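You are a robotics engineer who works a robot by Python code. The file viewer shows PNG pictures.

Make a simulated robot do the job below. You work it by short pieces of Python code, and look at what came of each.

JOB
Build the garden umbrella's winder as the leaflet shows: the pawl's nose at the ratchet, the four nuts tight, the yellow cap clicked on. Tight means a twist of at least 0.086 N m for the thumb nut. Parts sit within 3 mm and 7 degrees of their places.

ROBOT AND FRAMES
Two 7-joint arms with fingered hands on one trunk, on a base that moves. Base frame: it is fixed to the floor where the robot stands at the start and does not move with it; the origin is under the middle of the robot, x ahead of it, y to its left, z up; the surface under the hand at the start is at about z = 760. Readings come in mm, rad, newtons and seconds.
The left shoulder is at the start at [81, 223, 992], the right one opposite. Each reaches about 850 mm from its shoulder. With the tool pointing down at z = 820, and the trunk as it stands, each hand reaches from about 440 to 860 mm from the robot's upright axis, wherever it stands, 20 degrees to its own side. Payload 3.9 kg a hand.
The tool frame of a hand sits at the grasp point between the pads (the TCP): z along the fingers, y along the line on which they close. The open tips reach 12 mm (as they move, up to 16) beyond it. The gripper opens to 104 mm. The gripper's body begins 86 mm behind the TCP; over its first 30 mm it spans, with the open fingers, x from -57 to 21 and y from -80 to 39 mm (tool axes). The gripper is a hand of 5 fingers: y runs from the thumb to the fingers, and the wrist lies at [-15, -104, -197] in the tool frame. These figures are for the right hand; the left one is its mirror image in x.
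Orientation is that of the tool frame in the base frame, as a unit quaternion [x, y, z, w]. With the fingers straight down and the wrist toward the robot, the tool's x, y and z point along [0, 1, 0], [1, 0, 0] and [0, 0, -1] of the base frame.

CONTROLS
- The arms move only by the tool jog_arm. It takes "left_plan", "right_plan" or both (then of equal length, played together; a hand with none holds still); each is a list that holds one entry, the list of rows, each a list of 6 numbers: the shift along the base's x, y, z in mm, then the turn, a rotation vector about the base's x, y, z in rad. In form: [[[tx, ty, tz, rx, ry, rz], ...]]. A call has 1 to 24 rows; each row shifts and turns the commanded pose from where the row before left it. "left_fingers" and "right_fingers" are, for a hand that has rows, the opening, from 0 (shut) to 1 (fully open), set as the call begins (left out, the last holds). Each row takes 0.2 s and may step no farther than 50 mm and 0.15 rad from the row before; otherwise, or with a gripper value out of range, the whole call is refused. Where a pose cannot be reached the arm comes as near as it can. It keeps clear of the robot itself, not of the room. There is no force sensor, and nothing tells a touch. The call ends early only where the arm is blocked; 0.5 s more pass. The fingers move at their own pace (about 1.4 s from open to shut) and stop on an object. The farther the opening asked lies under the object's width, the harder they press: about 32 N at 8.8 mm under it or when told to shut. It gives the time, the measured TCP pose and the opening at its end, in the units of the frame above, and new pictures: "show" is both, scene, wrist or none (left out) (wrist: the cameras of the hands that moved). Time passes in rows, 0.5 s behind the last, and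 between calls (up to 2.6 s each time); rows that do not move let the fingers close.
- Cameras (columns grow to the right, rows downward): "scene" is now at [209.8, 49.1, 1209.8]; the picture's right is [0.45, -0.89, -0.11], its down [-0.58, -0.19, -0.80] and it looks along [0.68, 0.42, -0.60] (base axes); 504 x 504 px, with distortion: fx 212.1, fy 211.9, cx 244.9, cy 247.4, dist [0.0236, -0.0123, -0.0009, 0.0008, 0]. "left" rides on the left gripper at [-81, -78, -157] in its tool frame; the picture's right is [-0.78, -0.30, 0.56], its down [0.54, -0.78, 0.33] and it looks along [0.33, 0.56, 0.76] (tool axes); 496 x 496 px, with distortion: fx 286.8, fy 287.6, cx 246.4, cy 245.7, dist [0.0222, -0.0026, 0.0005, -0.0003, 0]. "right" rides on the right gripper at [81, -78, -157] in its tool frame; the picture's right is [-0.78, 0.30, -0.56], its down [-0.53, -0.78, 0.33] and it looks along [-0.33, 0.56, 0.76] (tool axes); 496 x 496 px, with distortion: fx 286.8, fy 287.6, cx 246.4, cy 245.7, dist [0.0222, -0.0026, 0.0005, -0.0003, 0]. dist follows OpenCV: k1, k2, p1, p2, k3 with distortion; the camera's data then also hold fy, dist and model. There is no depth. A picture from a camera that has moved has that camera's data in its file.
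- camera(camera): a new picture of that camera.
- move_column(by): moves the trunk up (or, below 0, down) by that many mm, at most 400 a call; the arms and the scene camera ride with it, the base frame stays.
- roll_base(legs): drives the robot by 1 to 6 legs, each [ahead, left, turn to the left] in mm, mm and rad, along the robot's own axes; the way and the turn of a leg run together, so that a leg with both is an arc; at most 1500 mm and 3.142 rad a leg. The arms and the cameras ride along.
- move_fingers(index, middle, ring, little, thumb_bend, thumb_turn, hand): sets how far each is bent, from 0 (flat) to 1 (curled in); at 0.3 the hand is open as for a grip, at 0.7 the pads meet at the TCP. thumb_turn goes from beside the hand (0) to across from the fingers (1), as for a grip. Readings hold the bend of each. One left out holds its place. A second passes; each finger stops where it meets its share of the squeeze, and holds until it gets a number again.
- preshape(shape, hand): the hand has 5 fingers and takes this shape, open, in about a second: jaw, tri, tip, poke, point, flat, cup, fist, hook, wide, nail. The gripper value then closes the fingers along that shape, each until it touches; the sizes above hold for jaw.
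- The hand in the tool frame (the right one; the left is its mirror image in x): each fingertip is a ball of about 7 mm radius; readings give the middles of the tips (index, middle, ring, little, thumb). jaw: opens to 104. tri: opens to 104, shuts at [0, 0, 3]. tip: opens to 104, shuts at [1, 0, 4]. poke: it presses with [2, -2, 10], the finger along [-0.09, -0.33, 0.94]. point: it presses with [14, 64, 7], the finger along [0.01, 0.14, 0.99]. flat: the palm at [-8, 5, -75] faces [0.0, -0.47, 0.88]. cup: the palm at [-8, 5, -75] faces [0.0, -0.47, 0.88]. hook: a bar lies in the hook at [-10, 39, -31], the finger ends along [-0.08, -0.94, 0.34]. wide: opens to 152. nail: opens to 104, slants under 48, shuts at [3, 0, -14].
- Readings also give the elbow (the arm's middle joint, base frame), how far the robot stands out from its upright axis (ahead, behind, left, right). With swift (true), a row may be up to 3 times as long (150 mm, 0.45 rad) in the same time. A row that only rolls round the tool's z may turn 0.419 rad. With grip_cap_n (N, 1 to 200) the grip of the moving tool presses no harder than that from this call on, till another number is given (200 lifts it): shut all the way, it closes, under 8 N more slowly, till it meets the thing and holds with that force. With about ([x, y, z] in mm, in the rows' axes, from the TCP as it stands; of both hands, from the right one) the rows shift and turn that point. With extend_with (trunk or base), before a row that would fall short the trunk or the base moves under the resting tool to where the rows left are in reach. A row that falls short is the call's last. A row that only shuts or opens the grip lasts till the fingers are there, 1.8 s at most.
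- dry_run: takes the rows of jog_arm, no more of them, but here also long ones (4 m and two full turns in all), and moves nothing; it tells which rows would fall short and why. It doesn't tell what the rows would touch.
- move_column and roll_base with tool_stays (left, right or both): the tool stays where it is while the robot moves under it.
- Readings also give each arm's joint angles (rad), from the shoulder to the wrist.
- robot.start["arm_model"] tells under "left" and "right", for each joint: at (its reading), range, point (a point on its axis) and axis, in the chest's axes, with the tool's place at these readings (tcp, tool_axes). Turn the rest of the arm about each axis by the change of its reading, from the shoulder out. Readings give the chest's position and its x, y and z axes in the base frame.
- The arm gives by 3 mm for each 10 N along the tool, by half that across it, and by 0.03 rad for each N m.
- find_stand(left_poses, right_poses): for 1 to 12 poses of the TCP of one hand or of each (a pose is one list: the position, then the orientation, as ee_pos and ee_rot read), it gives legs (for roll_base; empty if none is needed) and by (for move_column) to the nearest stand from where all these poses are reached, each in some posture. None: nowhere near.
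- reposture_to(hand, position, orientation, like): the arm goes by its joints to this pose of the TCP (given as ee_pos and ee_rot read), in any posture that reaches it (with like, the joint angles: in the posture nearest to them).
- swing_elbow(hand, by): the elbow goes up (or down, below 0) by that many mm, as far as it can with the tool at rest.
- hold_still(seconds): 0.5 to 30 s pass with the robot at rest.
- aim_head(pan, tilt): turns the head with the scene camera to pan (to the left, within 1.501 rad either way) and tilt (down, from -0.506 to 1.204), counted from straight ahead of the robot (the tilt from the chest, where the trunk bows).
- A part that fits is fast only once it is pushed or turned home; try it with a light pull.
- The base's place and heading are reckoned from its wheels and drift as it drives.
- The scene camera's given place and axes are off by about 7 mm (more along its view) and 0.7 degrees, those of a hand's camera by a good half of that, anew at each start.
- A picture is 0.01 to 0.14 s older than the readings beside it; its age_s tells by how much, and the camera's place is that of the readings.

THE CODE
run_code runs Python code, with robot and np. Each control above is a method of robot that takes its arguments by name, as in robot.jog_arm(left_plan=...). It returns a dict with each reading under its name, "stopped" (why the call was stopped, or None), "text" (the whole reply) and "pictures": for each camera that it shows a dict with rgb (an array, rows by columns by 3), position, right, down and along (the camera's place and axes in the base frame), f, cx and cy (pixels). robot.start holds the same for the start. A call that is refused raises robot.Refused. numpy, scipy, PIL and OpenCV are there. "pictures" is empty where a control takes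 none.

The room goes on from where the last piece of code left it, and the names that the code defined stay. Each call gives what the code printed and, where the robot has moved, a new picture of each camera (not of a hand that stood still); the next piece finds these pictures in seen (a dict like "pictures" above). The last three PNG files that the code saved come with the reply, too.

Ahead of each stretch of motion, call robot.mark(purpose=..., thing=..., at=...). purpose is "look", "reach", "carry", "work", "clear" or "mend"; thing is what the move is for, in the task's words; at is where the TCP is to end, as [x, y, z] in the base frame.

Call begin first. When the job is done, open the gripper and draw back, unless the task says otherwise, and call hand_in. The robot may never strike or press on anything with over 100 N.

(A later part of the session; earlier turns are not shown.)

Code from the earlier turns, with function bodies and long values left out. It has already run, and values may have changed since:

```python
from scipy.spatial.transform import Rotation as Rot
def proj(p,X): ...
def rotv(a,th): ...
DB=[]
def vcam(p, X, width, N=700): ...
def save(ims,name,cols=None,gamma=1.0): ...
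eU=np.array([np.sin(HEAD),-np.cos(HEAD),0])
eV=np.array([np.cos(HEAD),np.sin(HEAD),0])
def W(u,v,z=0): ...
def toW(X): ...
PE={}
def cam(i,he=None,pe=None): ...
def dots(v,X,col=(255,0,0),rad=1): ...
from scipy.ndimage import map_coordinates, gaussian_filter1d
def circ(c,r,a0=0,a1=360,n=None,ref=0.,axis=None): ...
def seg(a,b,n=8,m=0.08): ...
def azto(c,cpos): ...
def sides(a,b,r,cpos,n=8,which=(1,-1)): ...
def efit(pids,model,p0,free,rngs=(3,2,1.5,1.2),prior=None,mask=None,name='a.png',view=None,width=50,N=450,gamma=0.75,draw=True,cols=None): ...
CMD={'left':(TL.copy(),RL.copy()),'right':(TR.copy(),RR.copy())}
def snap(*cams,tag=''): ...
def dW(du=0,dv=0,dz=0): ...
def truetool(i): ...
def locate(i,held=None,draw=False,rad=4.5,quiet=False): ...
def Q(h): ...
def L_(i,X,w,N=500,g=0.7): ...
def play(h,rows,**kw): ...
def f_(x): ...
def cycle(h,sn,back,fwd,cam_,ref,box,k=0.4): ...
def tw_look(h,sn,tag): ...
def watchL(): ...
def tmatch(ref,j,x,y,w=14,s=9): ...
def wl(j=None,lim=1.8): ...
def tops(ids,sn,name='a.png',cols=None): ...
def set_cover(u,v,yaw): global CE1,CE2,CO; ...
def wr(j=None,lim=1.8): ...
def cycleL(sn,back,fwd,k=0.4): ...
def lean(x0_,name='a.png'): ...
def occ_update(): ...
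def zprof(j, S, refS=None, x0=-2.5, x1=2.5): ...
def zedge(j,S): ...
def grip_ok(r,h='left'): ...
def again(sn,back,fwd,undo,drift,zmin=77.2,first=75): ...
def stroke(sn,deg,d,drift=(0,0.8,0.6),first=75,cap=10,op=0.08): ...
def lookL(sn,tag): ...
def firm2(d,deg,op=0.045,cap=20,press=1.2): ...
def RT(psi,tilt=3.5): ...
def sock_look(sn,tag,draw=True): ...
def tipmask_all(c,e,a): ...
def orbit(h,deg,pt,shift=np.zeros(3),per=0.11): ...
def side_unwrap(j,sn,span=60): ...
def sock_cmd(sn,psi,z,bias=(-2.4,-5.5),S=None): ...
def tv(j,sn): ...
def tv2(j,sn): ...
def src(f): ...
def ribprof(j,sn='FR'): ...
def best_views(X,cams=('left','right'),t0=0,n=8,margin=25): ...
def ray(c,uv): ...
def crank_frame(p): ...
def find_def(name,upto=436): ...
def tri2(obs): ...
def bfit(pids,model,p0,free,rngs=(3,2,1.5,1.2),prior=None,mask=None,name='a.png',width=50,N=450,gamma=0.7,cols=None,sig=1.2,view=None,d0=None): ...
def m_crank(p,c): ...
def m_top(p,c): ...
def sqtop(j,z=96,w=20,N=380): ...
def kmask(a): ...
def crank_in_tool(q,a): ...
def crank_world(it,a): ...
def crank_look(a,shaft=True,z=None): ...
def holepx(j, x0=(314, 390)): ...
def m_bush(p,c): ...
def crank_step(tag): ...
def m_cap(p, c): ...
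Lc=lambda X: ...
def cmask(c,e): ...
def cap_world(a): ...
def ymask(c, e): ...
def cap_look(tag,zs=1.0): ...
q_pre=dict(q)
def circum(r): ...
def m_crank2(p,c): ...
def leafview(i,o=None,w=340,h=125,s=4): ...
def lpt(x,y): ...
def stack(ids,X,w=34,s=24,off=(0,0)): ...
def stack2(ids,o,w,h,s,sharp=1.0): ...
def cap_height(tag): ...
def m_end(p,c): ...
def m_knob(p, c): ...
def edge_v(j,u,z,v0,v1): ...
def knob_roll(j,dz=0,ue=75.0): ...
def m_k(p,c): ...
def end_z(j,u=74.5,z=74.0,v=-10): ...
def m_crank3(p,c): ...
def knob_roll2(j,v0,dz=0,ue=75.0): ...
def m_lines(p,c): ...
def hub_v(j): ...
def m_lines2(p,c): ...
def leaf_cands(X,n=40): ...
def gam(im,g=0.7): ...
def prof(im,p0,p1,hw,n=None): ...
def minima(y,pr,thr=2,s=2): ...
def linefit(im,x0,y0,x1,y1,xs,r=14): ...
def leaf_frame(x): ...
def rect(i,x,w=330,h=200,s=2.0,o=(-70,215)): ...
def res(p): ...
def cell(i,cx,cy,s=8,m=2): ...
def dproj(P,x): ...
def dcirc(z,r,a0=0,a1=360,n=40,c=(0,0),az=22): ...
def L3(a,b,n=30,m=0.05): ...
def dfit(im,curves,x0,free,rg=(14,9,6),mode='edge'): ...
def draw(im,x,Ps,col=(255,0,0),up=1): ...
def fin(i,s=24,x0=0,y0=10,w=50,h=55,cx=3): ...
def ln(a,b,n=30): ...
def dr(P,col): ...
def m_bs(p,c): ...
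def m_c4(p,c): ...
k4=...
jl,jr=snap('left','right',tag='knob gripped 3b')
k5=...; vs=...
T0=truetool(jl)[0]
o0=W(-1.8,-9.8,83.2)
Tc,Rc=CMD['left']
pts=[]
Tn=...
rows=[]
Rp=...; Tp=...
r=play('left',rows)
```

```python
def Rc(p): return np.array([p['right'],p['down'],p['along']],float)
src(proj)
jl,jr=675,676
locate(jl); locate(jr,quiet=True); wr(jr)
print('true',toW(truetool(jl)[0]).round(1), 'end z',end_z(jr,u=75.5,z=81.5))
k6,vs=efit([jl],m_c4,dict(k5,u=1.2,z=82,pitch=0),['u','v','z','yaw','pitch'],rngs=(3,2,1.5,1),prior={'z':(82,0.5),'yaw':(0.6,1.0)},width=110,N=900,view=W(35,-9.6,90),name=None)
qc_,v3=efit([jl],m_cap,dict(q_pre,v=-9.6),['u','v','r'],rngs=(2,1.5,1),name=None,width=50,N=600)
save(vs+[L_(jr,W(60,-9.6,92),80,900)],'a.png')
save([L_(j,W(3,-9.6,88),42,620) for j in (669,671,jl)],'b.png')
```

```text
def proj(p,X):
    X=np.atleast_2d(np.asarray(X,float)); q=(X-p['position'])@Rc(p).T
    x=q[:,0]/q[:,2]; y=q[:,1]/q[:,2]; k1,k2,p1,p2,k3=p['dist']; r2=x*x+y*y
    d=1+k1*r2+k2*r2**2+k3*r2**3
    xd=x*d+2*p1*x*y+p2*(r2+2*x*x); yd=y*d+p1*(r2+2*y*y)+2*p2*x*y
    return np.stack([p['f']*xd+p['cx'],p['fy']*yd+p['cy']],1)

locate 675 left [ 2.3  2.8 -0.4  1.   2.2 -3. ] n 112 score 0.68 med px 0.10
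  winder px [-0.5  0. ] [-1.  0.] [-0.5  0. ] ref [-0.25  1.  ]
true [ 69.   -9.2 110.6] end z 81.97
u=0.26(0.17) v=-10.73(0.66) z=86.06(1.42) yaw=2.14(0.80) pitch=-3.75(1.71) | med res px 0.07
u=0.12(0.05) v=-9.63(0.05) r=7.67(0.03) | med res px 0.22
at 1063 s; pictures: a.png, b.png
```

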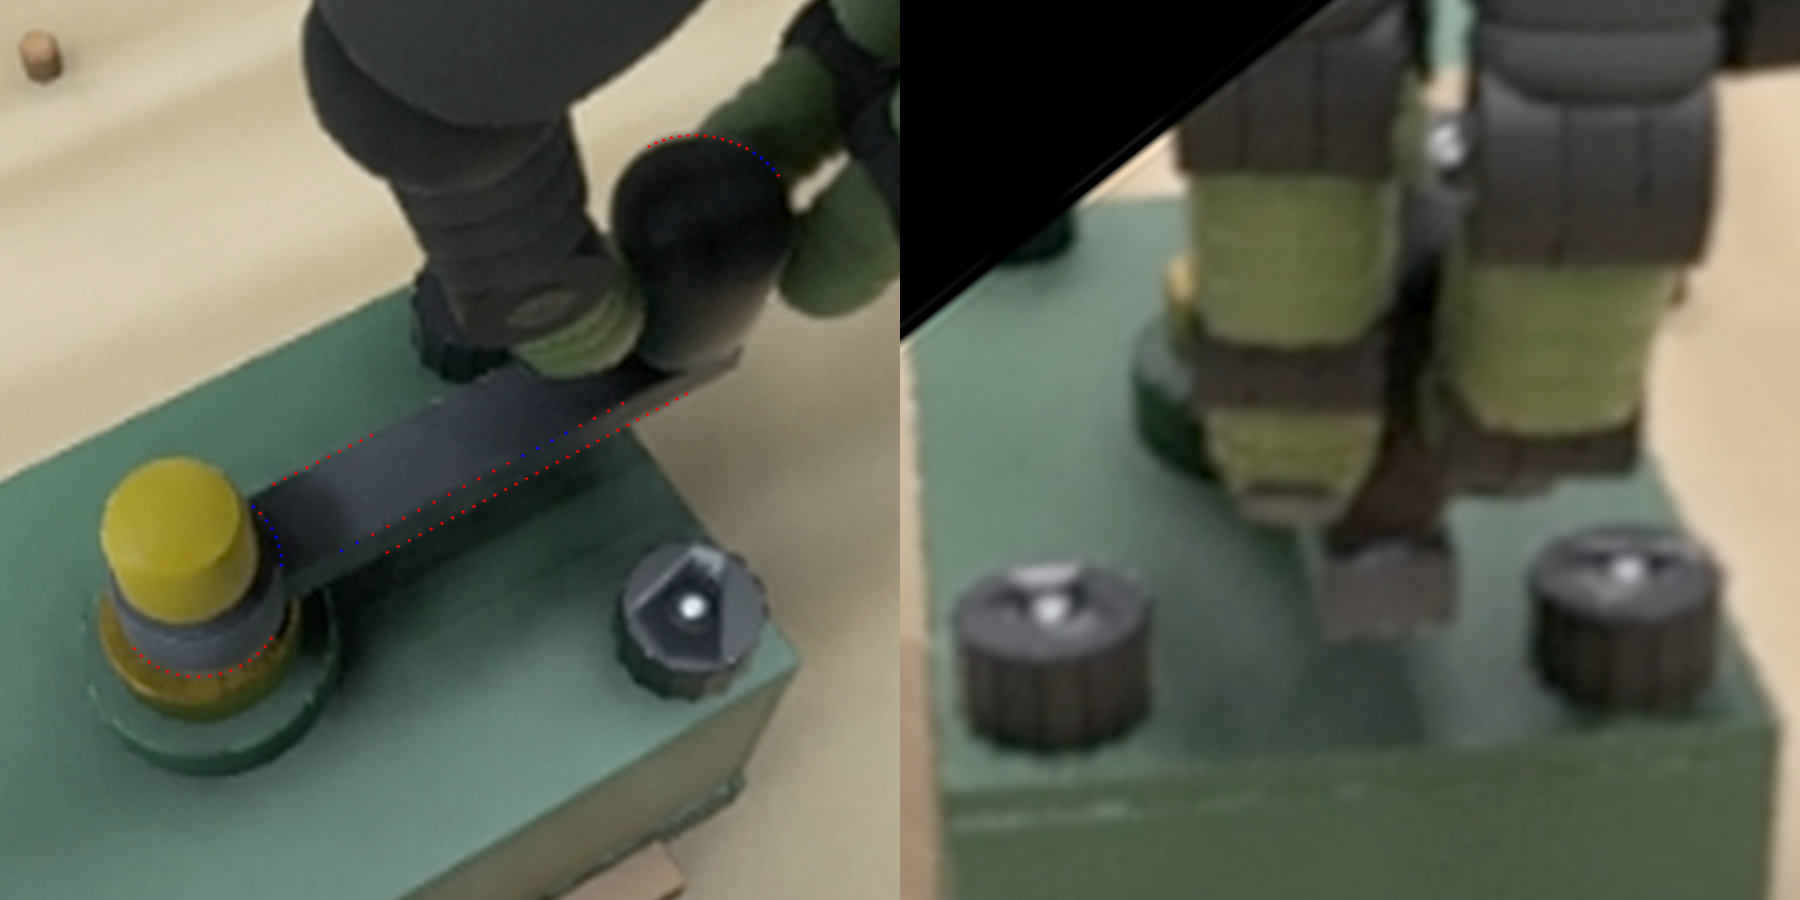

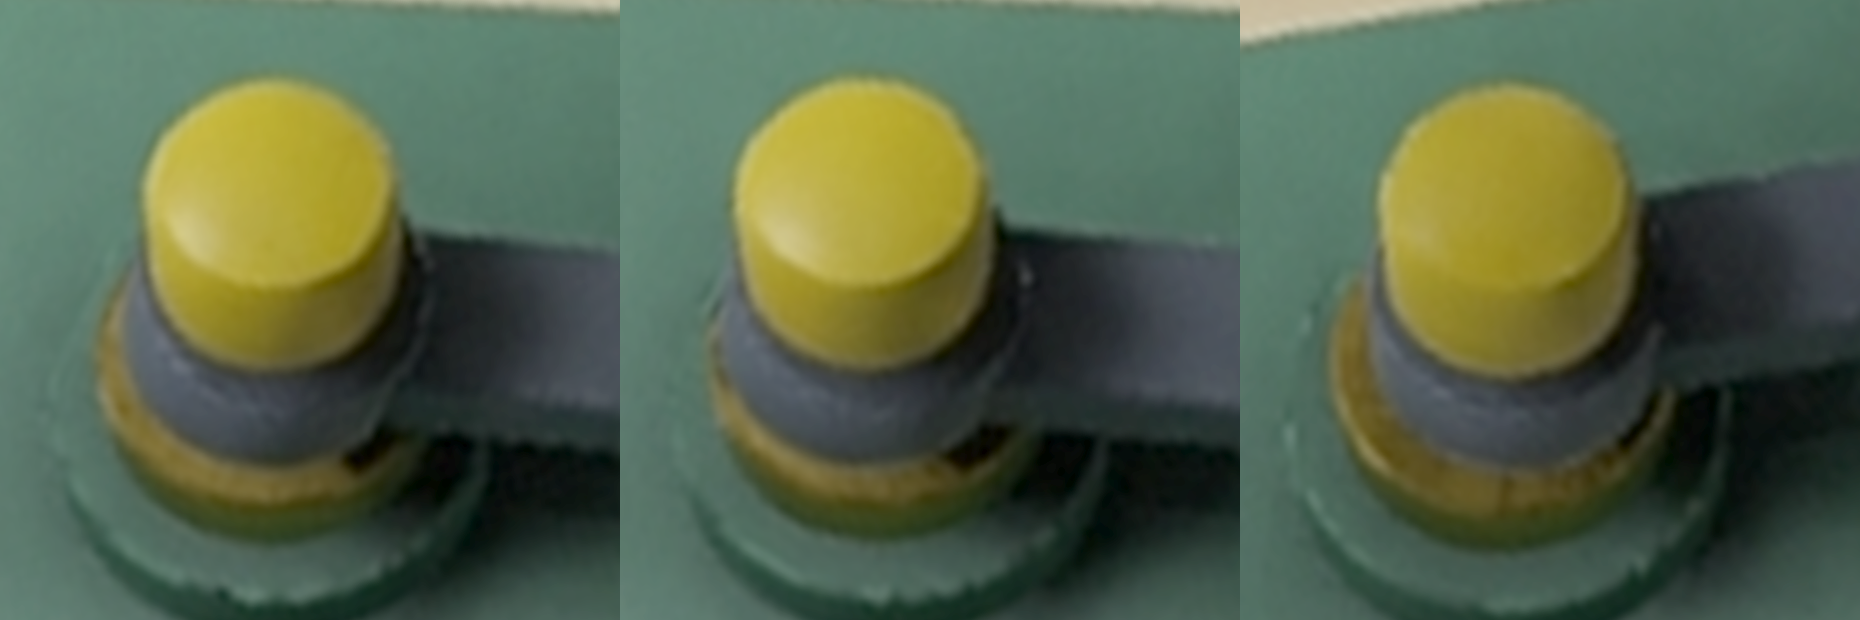

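```python
def m_c5(p,c):
    o,e1,e2,ax=crank_frame(p); cp_=c['position']; hw=p['w']/2; Le=p['Le']
    if c['cam']=='right':
        return [seg(o+e1*Le-e2*hw+ax*p['za0'],o+e1*Le+e2*hw+ax*p['za0'],9,0.15)]+[seg(o+e1*Le+s_*e2*hw+ax*1.0,o+e1*Le+s_*e2*hw+ax*6,6) for s_ in (1,-1)]
    L=m_c4(dict(p,parts='ak'),c); a=azto(o,cp_)
    L+=[circ(o+0.2*ax,p['rh']-0.1,-80,45,ref=a,n=24,axis=ax)]+sides(o,o+ax*10,p['rh'],cp_,5,which=p.get('wh',(1,)))
    return L
src(sides)
res={}
for nm,(a,b),p0_ in (('sag',(669,667),dict(k4,k0=105,k1=255)),('grip',(673,674),dict(k5)),('now',(675,676),dict(k6,z=84,pitch=-2,v=-9.8,yaw=1,k0=150,k1=290))):
    print(nm)
    res[nm],vs=efit([a,b],m_c5,dict(p0_,wh=()),['u','v','z','yaw','pitch','roll'],rngs=(2,1.5,1,1),prior={'v':(-9.7,0.6),'roll':(0,2)},width=100,N=900,view=W(35,-9.6,90),name='a.png' if nm=='now' else None)
```

```text
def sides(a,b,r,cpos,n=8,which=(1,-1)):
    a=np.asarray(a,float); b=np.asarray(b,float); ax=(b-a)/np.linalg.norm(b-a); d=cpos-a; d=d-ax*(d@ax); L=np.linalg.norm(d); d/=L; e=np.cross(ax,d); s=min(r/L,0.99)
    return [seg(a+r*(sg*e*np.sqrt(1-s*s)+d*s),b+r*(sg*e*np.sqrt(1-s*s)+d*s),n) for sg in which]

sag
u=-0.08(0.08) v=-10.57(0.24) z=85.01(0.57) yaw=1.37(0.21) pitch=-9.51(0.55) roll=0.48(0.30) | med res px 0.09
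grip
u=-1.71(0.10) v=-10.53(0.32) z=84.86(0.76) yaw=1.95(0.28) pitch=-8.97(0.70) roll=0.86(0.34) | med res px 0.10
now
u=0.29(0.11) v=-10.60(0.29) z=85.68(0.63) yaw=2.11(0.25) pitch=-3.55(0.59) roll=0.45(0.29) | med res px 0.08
at 1063 s; pictures: a.png
```

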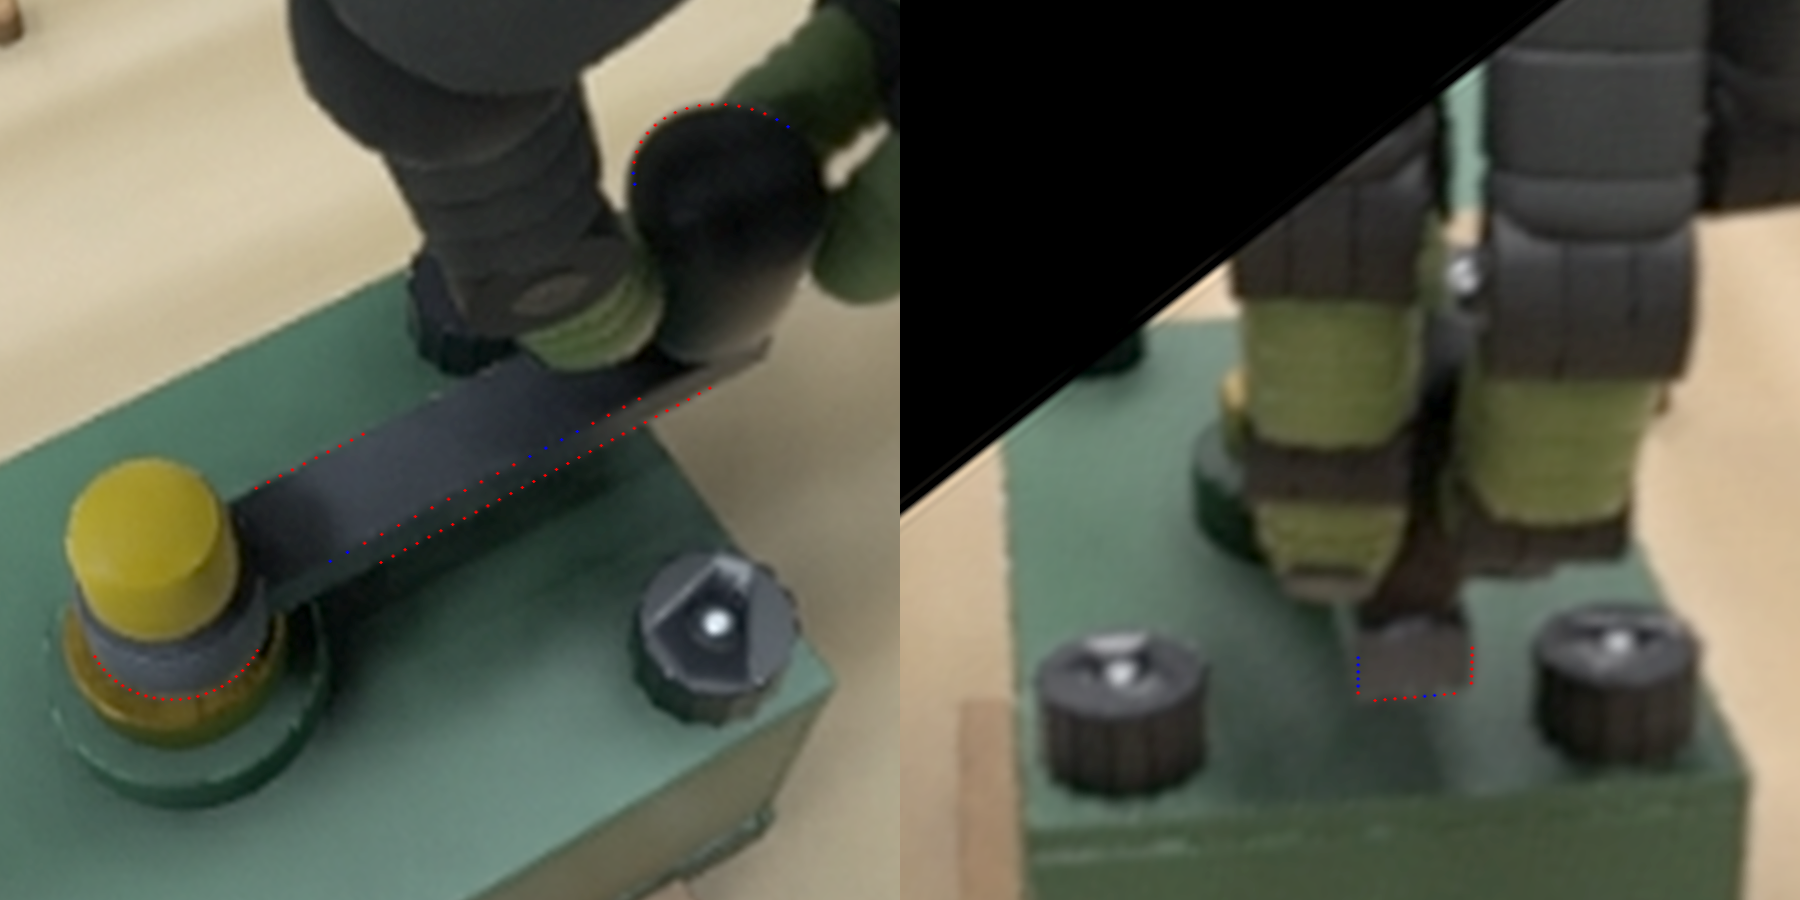

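```python
def m_hub(p,c):
    o,e1,e2,ax=crank_frame(p); cp_=c['position']; a=azto(o,cp_)
    L=[circ(o+0.2*ax,p['rh']-0.1,-80,45,ref=a,n=24,axis=ax)]
    return L
def prof(j,z0=74,z1=100,v=-9.6):
    # colours along the line of sight plane through the shaft's axis, as offsets in the picture's up direction (mm)
    c=cam(j); X=W(0,v,82); vv=vcam(c,X,40,800); im=vv['rgb'].astype(float); return im[:,385:415].mean(1),vv
import matplotlib; matplotlib.use('Agg')
for j in (621,622,624,625,669,673,675):
    c=cam(j); d=c['position']-W(0,-9.6,82); el=np.degrees(np.arcsin(d[2]/np.linalg.norm(d))); az=np.degrees(np.arctan2(d@eV,d@eU))
    qh,_=efit([j],m_hub,dict(k6,u=0,v=-9.6,z=82,yaw=0,pitch=0,roll=0) if j!=621 else dict(k6,u=0,v=-7,z=82,yaw=0,pitch=0,roll=0),['u','v'],rngs=(3,2,1.5,1),draw=False)
    qf,_=efit([j],m_bs,dict(u=0.0,v=-9.6,z=81.8,h=8.3,r=11.8),['u','v'],rngs=(2,1.5,1),draw=False)
    print('  ',j,'el %.0f az %.0f'%(el,az),'hub-bush du %.2f dv %.2f'%(qh['u']-qf['u'],qh['v']-qf['v']))
res['622'],vs=efit([622,623],m_c5,dict(k6,z=83,pitch=-2,v=-9.8,yaw=0,k0=150,k1=290,wh=()),['u','v','z','yaw','pitch','roll'],rngs=(3,2,1.5,1,1),prior={'v':(-9.7,0.6),'roll':(0,2)},width=100,N=900,view=W(35,-9.6,90),name='a.png')
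```

```text
Traceback (most recent call last):
  File "code532", line 8, in <module>
    import matplotlib; matplotlib.use('Agg')
    ^^^^^^^^^^^^^^^^^
ModuleNotFoundError: No module named 'matplotlib'
at 1063 s; pictures: none, as the robot has not moved
```

```python
for j in (621,622,624,625,669,673,675):
    c=cam(j); d=c['position']-W(0,-9.6,82); el=np.degrees(np.arcsin(d[2]/np.linalg.norm(d))); az=np.degrees(np.arctan2(d@eV,d@eU))
    qh,_=efit([j],m_hub,dict(k6,u=0,v=-9.6,z=82,yaw=0,pitch=0,roll=0) if j!=621 else dict(k6,u=1,v=-7,z=82,yaw=0,pitch=0,roll=0),['u','v'],rngs=(3,2,1.5,1),draw=False)
    qf,_=efit([j],m_bs,dict(u=0.0,v=-9.6,z=81.8,h=8.3,r=11.8),['u','v'],rngs=(2,1.5,1),draw=False)
    print('  ',j,'el %.0f az %.0f'%(el,az),'hub-bush du %.2f dv %.2f'%(qh['u']-qf['u'],qh['v']-qf['v']))
res['622'],vs=efit([622,623],m_c5,dict(k6,z=83,pitch=-2,v=-9.8,yaw=0,k0=150,k1=290,wh=()),['u','v','z','yaw','pitch','roll'],rngs=(3,2,1.5,1,1),prior={'v':(-9.7,0.6),'roll':(0,2)},width=100,N=900,view=W(35,-9.6,90),name='a.png')
```

```text
u=1.81(0.08) v=-7.80(0.10) | med res px 0.10
u=0.42(0.05) v=-9.60(0.04) | med res px 0.10
   621 el 70 az -118 hub-bush du 1.39 dv 1.80
u=0.96(0.07) v=-9.79(0.06) | med res px 0.10
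u=0.36(0.05) v=-9.52(0.04) | med res px 0.13
   622 el 69 az -118 hub-bush du 0.61 dv -0.27
u=-0.05(0.08) v=-9.75(0.06) | med res px 0.10
u=0.54(0.05) v=-9.58(0.04) | med res px 0.10
   624 el 69 az -118 hub-bush du -0.60 dv -0.17
u=0.73(0.10) v=-9.31(0.08) | med res px 0.11
u=0.44(0.06) v=-9.56(0.05) | med res px 0.12
   625 el 72 az -119 hub-bush du 0.29 dv 0.25
u=0.10(0.12) v=-9.32(0.06) | med res px 0.09
u=-0.04(0.07) v=-9.65(0.05) | med res px 0.09
   669 el 66 az -84 hub-bush du 0.14 dv 0.33
u=-1.71(0.10) v=-9.29(0.07) | med res px 0.07
u=-0.67(0.08) v=-9.51(0.05) | med res px 0.11
   673 el 66 az -84 hub-bush du -1.04 dv 0.23
u=0.64(0.14) v=-9.31(0.12) | med res px 0.11
u=-0.07(0.06) v=-9.42(0.08) | med res px 0.17
   675 el 66 az -98 hub-bush du 0.71 dv 0.11
u=0.08(0.25) v=-11.15(0.41) z=86.46(1.31) yaw=1.43(0.38) pitch=-5.81(1.22) roll=-0.08(0.28) | med res px 0.08
at 1063 s; pictures: a.png
```

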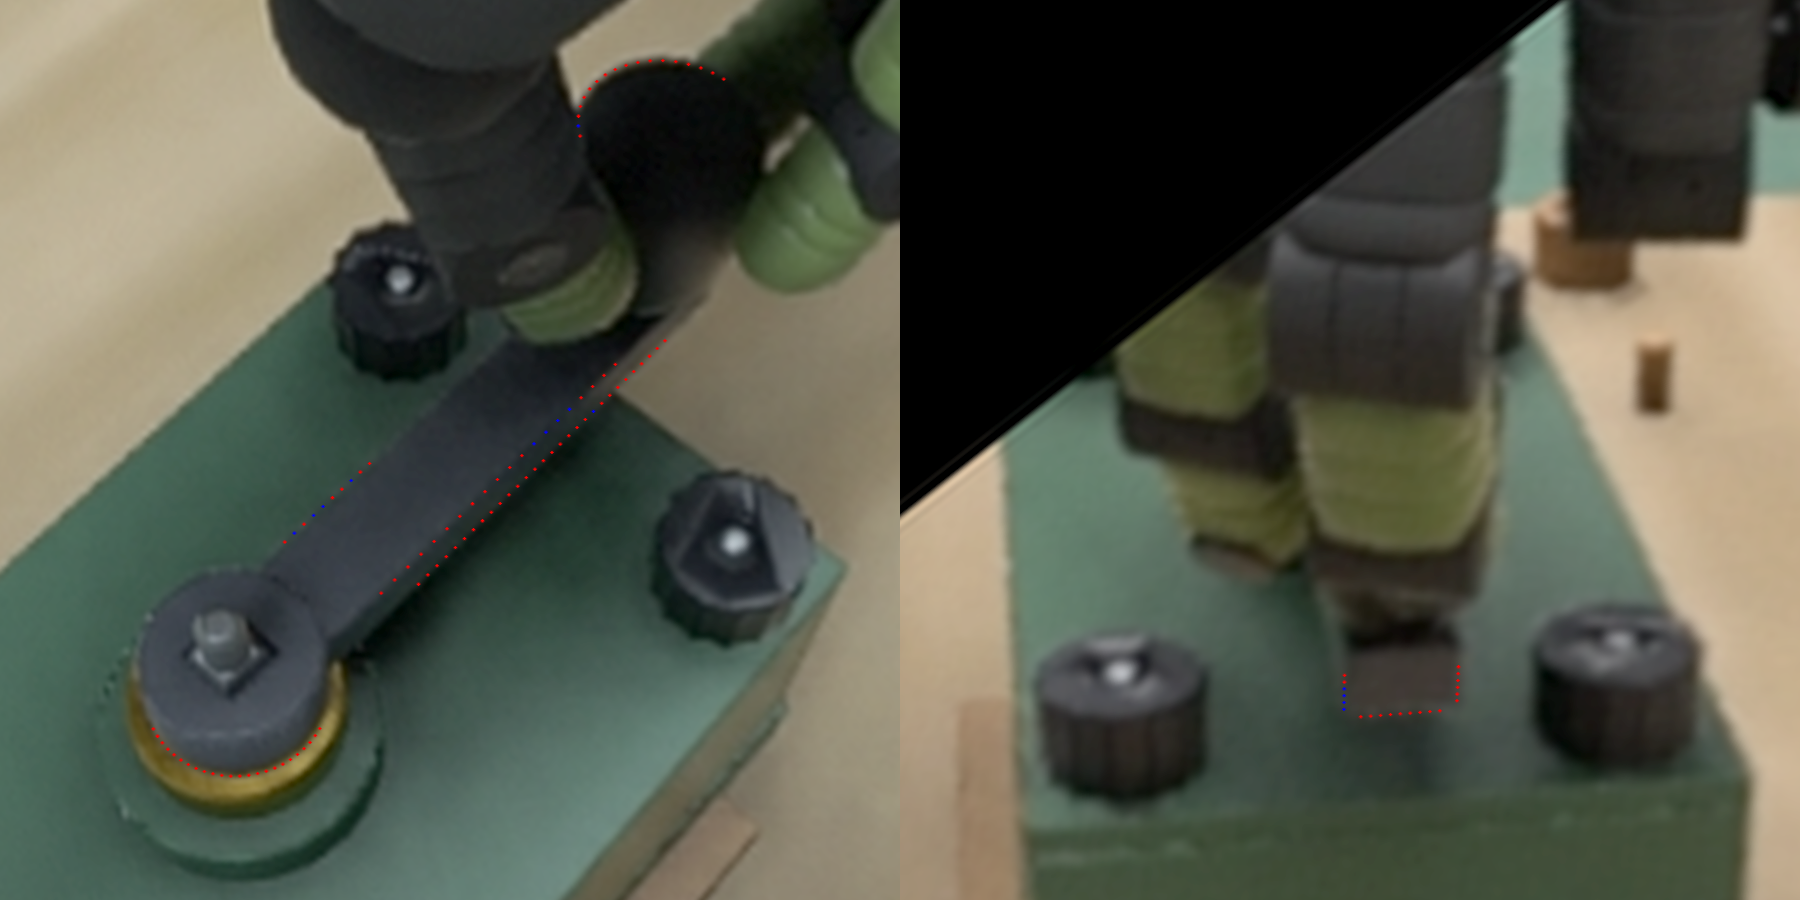

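```python
def hubfit(j):
    qh,_=efit([j],m_hub,dict(k6,u=0.5,v=-9.6,z=82,yaw=0,pitch=0,roll=0),['u','v'],rngs=(3,2,1.5,1),draw=False)
    qf,_=efit([j],m_bs,dict(u=0.0,v=-9.6,z=81.8,h=8.3,r=11.8),['u','v'],rngs=(2,1.5,1),draw=False)
    qk,_=efit([j],m_cap,dict(q_pre,v=-9.6),['u','v','r'],rngs=(2,1.5,1),draw=False)
    print('  ',j,'hub-bush du %.2f dv %.2f | hub-cap du %.2f dv %.2f'%(qh['u']-qf['u'],qh['v']-qf['v'],qh['u']-qk['u'],qh['v']-qk['v']))
rv=-np.radians(1.1)*eV
robot.mark(purpose='mend',thing='crank',at=[float(x) for x in truetool(675)[0]])
r=play('left',[list(dW(0.1,0,-0.15))+list(rv)]*2)
jl,jr=snap('left','right',tag='crank flat 3'); locate(jl); locate(jr,quiet=True); wr(jr)
print('true',toW(truetool(jl)[0]).round(1), 'end z',end_z(jr,u=75.5,z=81.5))
hubfit(jl)
save([L_(j,W(3,-9.6,88),42,620) for j in (673,675,jl)],'b.png')
save([L_(jl,W(35,-9.6,90),110,900),L_(jr,W(60,-9.6,92),80,900)],'a.png')
```

```text
left t 1063.7 psi -90.0 err [-4.7 -5.3 -2.8] rot [7. 7. 2.] tips [[-9.3, 12.7, 4.4], [8.3, 12.7, 3.1], [-0.2, -17.1, 3.0]] None
pic 677 left crank flat 3
pic 678 right crank flat 3
locate 677 left [ 0.2  1.  -1.   2.2  3.3 -3.2] n 114 score 0.67 med px 0.14
  winder px [-0.5   0.25] [-1.  0.] [-0.5  0. ] ref [-0.25  0.75]
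true [ 68.6  -8.5 109.8] end z 81.08
u=0.69(0.08) v=-10.12(0.15) | med res px 0.11
u=0.21(0.06) v=-9.66(0.10) | med res px 0.30
u=0.28(0.04) v=-9.71(0.05) r=7.68(0.03) | med res px 0.15
   677 hub-bush du 0.48 dv -0.46 | hub-cap du 0.41 dv -0.41
at 1064 s; pictures: scene, b.png, a.png
```

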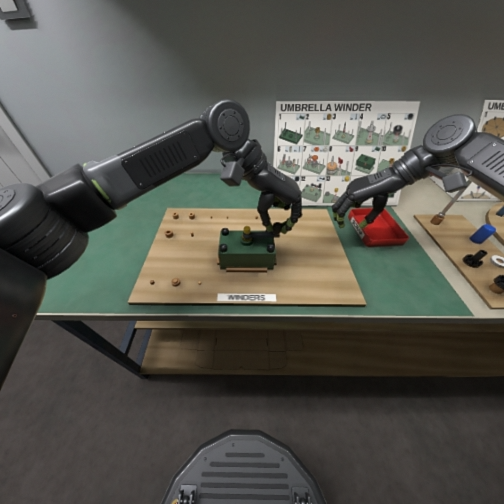

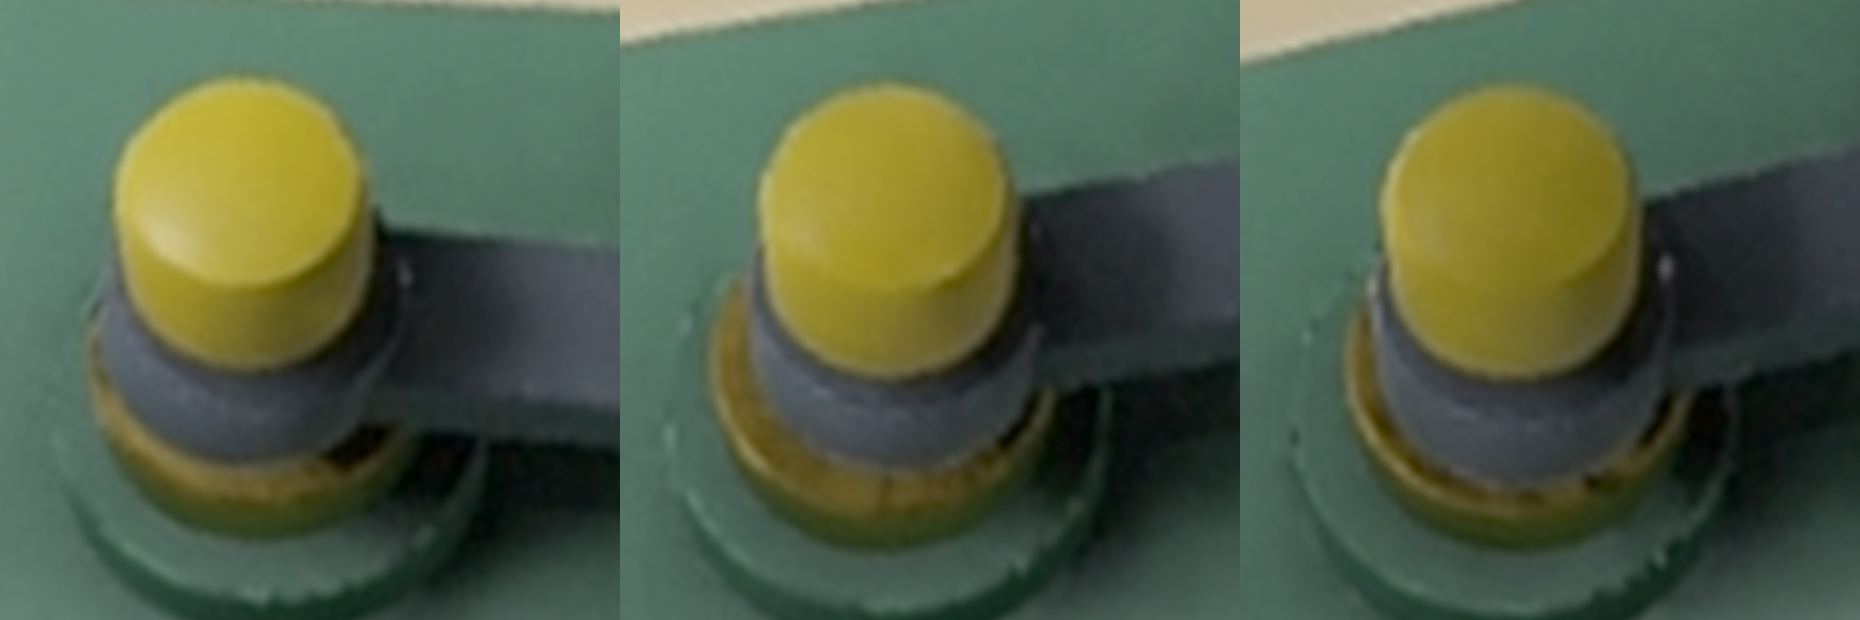

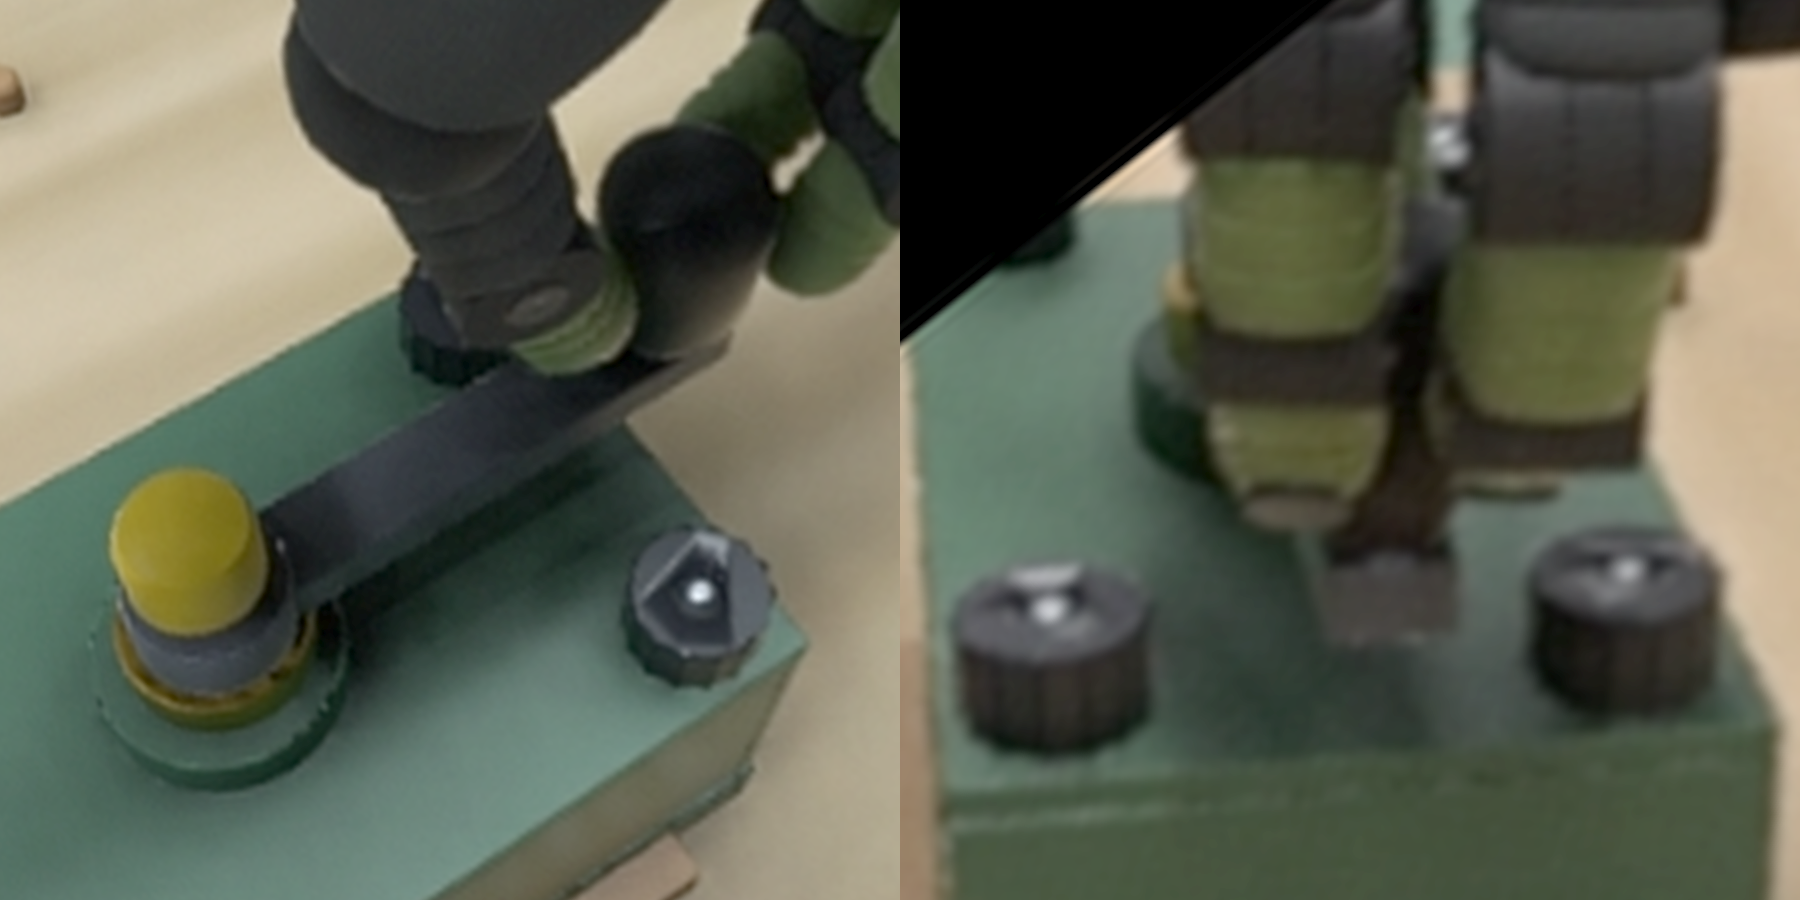

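```python
robot.mark(purpose='mend',thing='crank',at=[float(x) for x in truetool(677)[0]+dW(0.8,0,0.5)])
r=play('left',[list(dW(0.8,0,0.5))+[0,0,0]])
jl,jr=snap('left','right',tag='crank drawn out'); locate(jl); locate(jr,quiet=True); wr(jr)
print('true',toW(truetool(jl)[0]).round(1), 'end z',end_z(jr,u=75.5,z=81.5))
hubfit(jl); ja=jl
robot.mark(purpose='clear',thing='crank',at=[float(x) for x in truetool(jl)[0]])
r=play('left',[[0,0,0,0,0,0]],left_fingers=0.3)
jl,jr=snap('left','right',tag='crank released 3'); locate(jl); locate(jr,quiet=True); wr(jr)
for z in (80,76,73):
    try: print('end z',end_z(jr,u=75.2,z=z))
    except Exception as e: print('-')
hubfit(jl)
save([L_(j,W(3,-9.6,88),42,620) for j in (677,ja,jl)],'b.png')
save([L_(jl,W(35,-9.6,90),110,900),L_(jr,W(60,-9.6,92),80,900)],'a.png')
```

```text
left t 1064.3 psi -90.0 err [-2.5 -6.  -2.8] rot [8. 9. 2.] tips [[-9.3, 12.7, 4.4], [8.3, 12.7, 3.1], [-0.2, -17.1, 3.0]] None
pic 679 left crank drawn out
pic 680 right crank drawn out
locate 679 left [ 0.8  3.1 -1.   1.8  2.1 -4.3] n 112 score 0.68 med px 0.11
  winder px [-0.5  0. ] [-1.  0.] [-0.5  0. ] ref [-0.25  1.  ]
true [ 69.6  -8.3 110.3] end z 80.7
u=1.41(0.06) v=-9.67(0.09) | med res px 0.06
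u=0.45(0.07) v=-9.38(0.07) | med res px 0.15
u=1.39(0.06) v=-9.65(0.05) r=7.76(0.04) | med res px 0.25
   679 hub-bush du 0.95 dv -0.29 | hub-cap du 0.01 dv -0.01
left t 1066.0 psi -90.0 err [-2.  -6.1 -2.8] rot [8. 9. 2.] tips [[-8.9, 21.9, 3.1], [8.9, 23.4, 3.7], [0.5, -23.9, 3.1]] None
pic 681 left crank released 3
pic 682 right crank released 3
locate 681 left [ 0.9  3.1 -1.1  1.5  2.  -4. ] n 110 score 0.71 med px 0.10
  winder px [-0.5   0.25] [-1.  0.] [-0.5   0.25] ref [-0.25  0.75]
end z 79.05
end z 73.25
end z 72.72
u=-0.60(0.06) v=-8.93(0.11) | med res px 0.07
u=0.54(0.06) v=-9.41(0.06) | med res px 0.17
u=0.24(0.06) v=-9.67(0.05) r=7.78(0.04) | med res px 0.29
   681 hub-bush du -1.14 dv 0.48 | hub-cap du -0.83 dv 0.74
at 1066 s; pictures: scene, left, b.png, a.png
```

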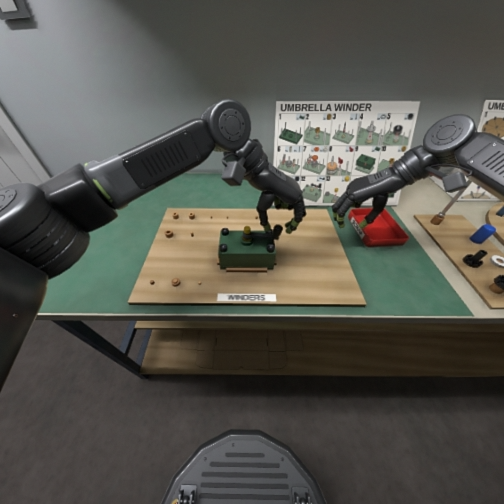

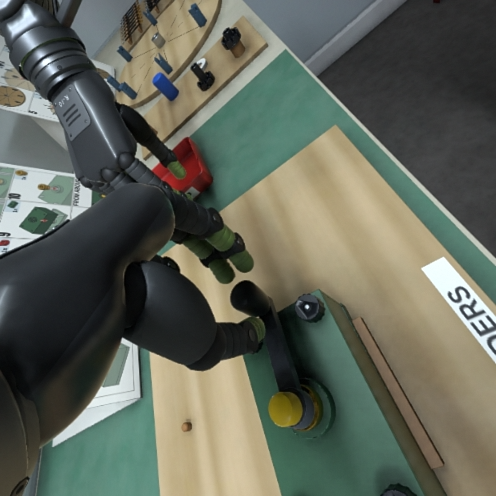

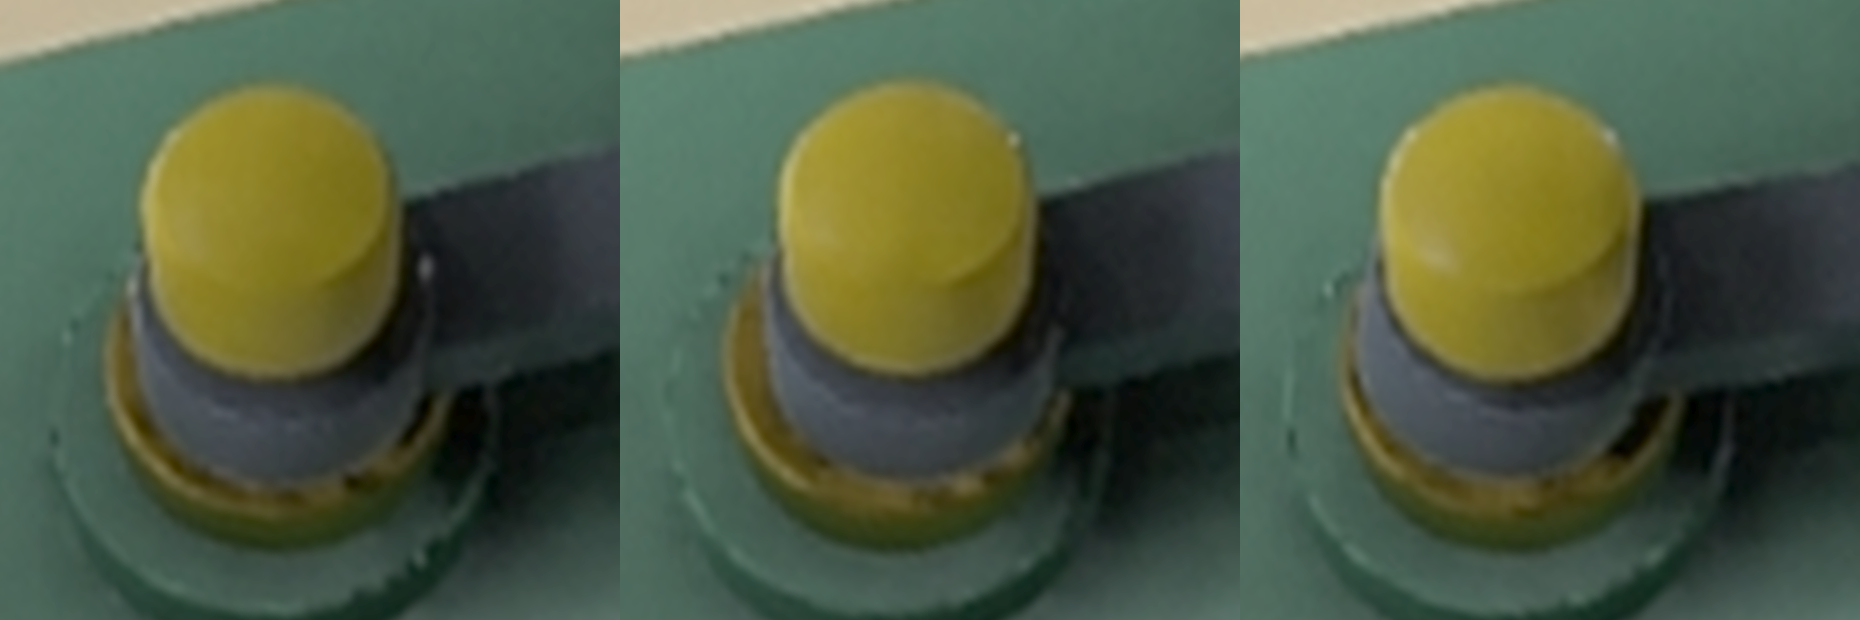

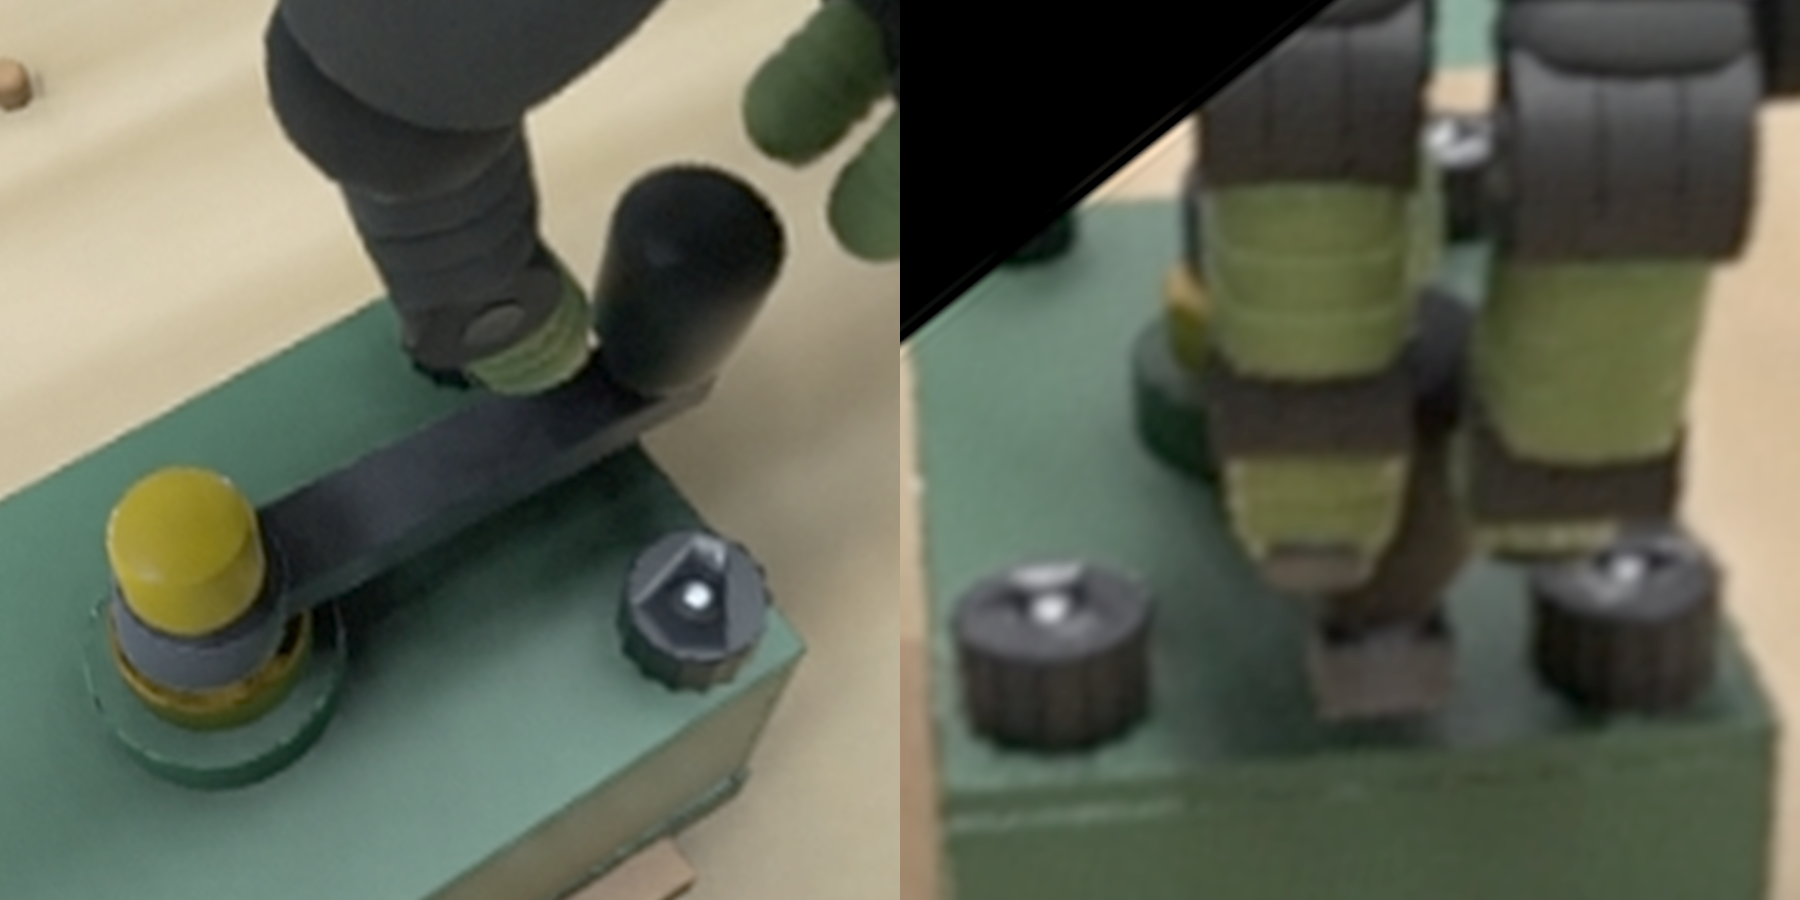

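```python
vs=[]
for j in (626,645,663,667,682):
    v=L_(j,W(74,-9.6,76),30,380); 
    for z in (72,74,76,78,80): dots(v,np.array([W(73.8,vv,z) for vv in (-18,-17,-2,-1)]))
    vs.append(v)
save(vs,'a.png')
def end_z2(j,u=73.8,z=72.7):
    c=cam(j); im=c['rgb'].astype(float); g=im[...,1]-im[...,0]; zz=np.linspace(z+3.5,z-3.5,141); pr=0
    for dv in (-3,-1.5,0,1.5,3):
        uv=proj(c,np.array([W(u,-9.5+dv,x) for x in zz])); pr=pr+map_coordinates(g,[uv[:,1],uv[:,0]],order=3)/5
    d=gaussian_filter1d(pr,8,order=1); return round(float(zz[d.argmax()]),2)
for j in (626,636,645,663,665,667,682): print(j,end_z2(j),PE[j].round(1))
res['rel'],vs=efit([681,682],m_c5,dict(res['sag'],k0=130,k1=280,wh=()),['u','v','z','yaw','pitch','roll'],rngs=(2,1.5,1,1),prior={'v':(-9.7,0.6),'roll':(0,2)},width=100,N=900,view=W(35,-9.6,90),name='b.png')
for a,b in ((669,667),(681,682)):
    efit([a,b],m_c5,dict(res['sag'],z=83.3,v=-9.8,pitch=-8,k0=130,k1=280,wh=()),['u','v','yaw','pitch','roll'],rngs=(2,1.5,1,1),draw=False)
```

```text
626 72.5 [ 0.7  1.7 -0.1 -0.3  2.  -4.7]
636 72.5 [ 0.6  2.6 -0.6 -0.1  2.5 -4.8]
645 73.5 [ 1.2  2.2 -1.  -0.4  2.6 -4.2]
663 73.1 [ 0.1  2.6 -0.7 -1.8  2.8 -2.9]
665 72.85 [ 0.   2.6 -0.7 -1.8  3.1 -4.7]
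667 72.7 [ 0.   2.6 -0.8 -1.6  3.1 -4.7]
682 72.5 [ 0.5  2.4 -0.9 -1.6  1.5 -2.3]
u=0.34(0.19) v=-9.71(0.43) z=83.12(0.97) yaw=0.93(0.40) pitch=-7.90(0.92) roll=-0.51(0.34) | med res px 0.08
u=-0.05(0.09) v=-9.85(0.06) yaw=0.78(0.09) pitch=-7.98(0.12) roll=0.54(0.30) | med res px 0.11
u=0.31(0.08) v=-9.79(0.08) yaw=1.01(0.12) pitch=-8.06(0.09) roll=-0.52(0.32) | med res px 0.09
at 1066 s; pictures: a.png, b.png
```

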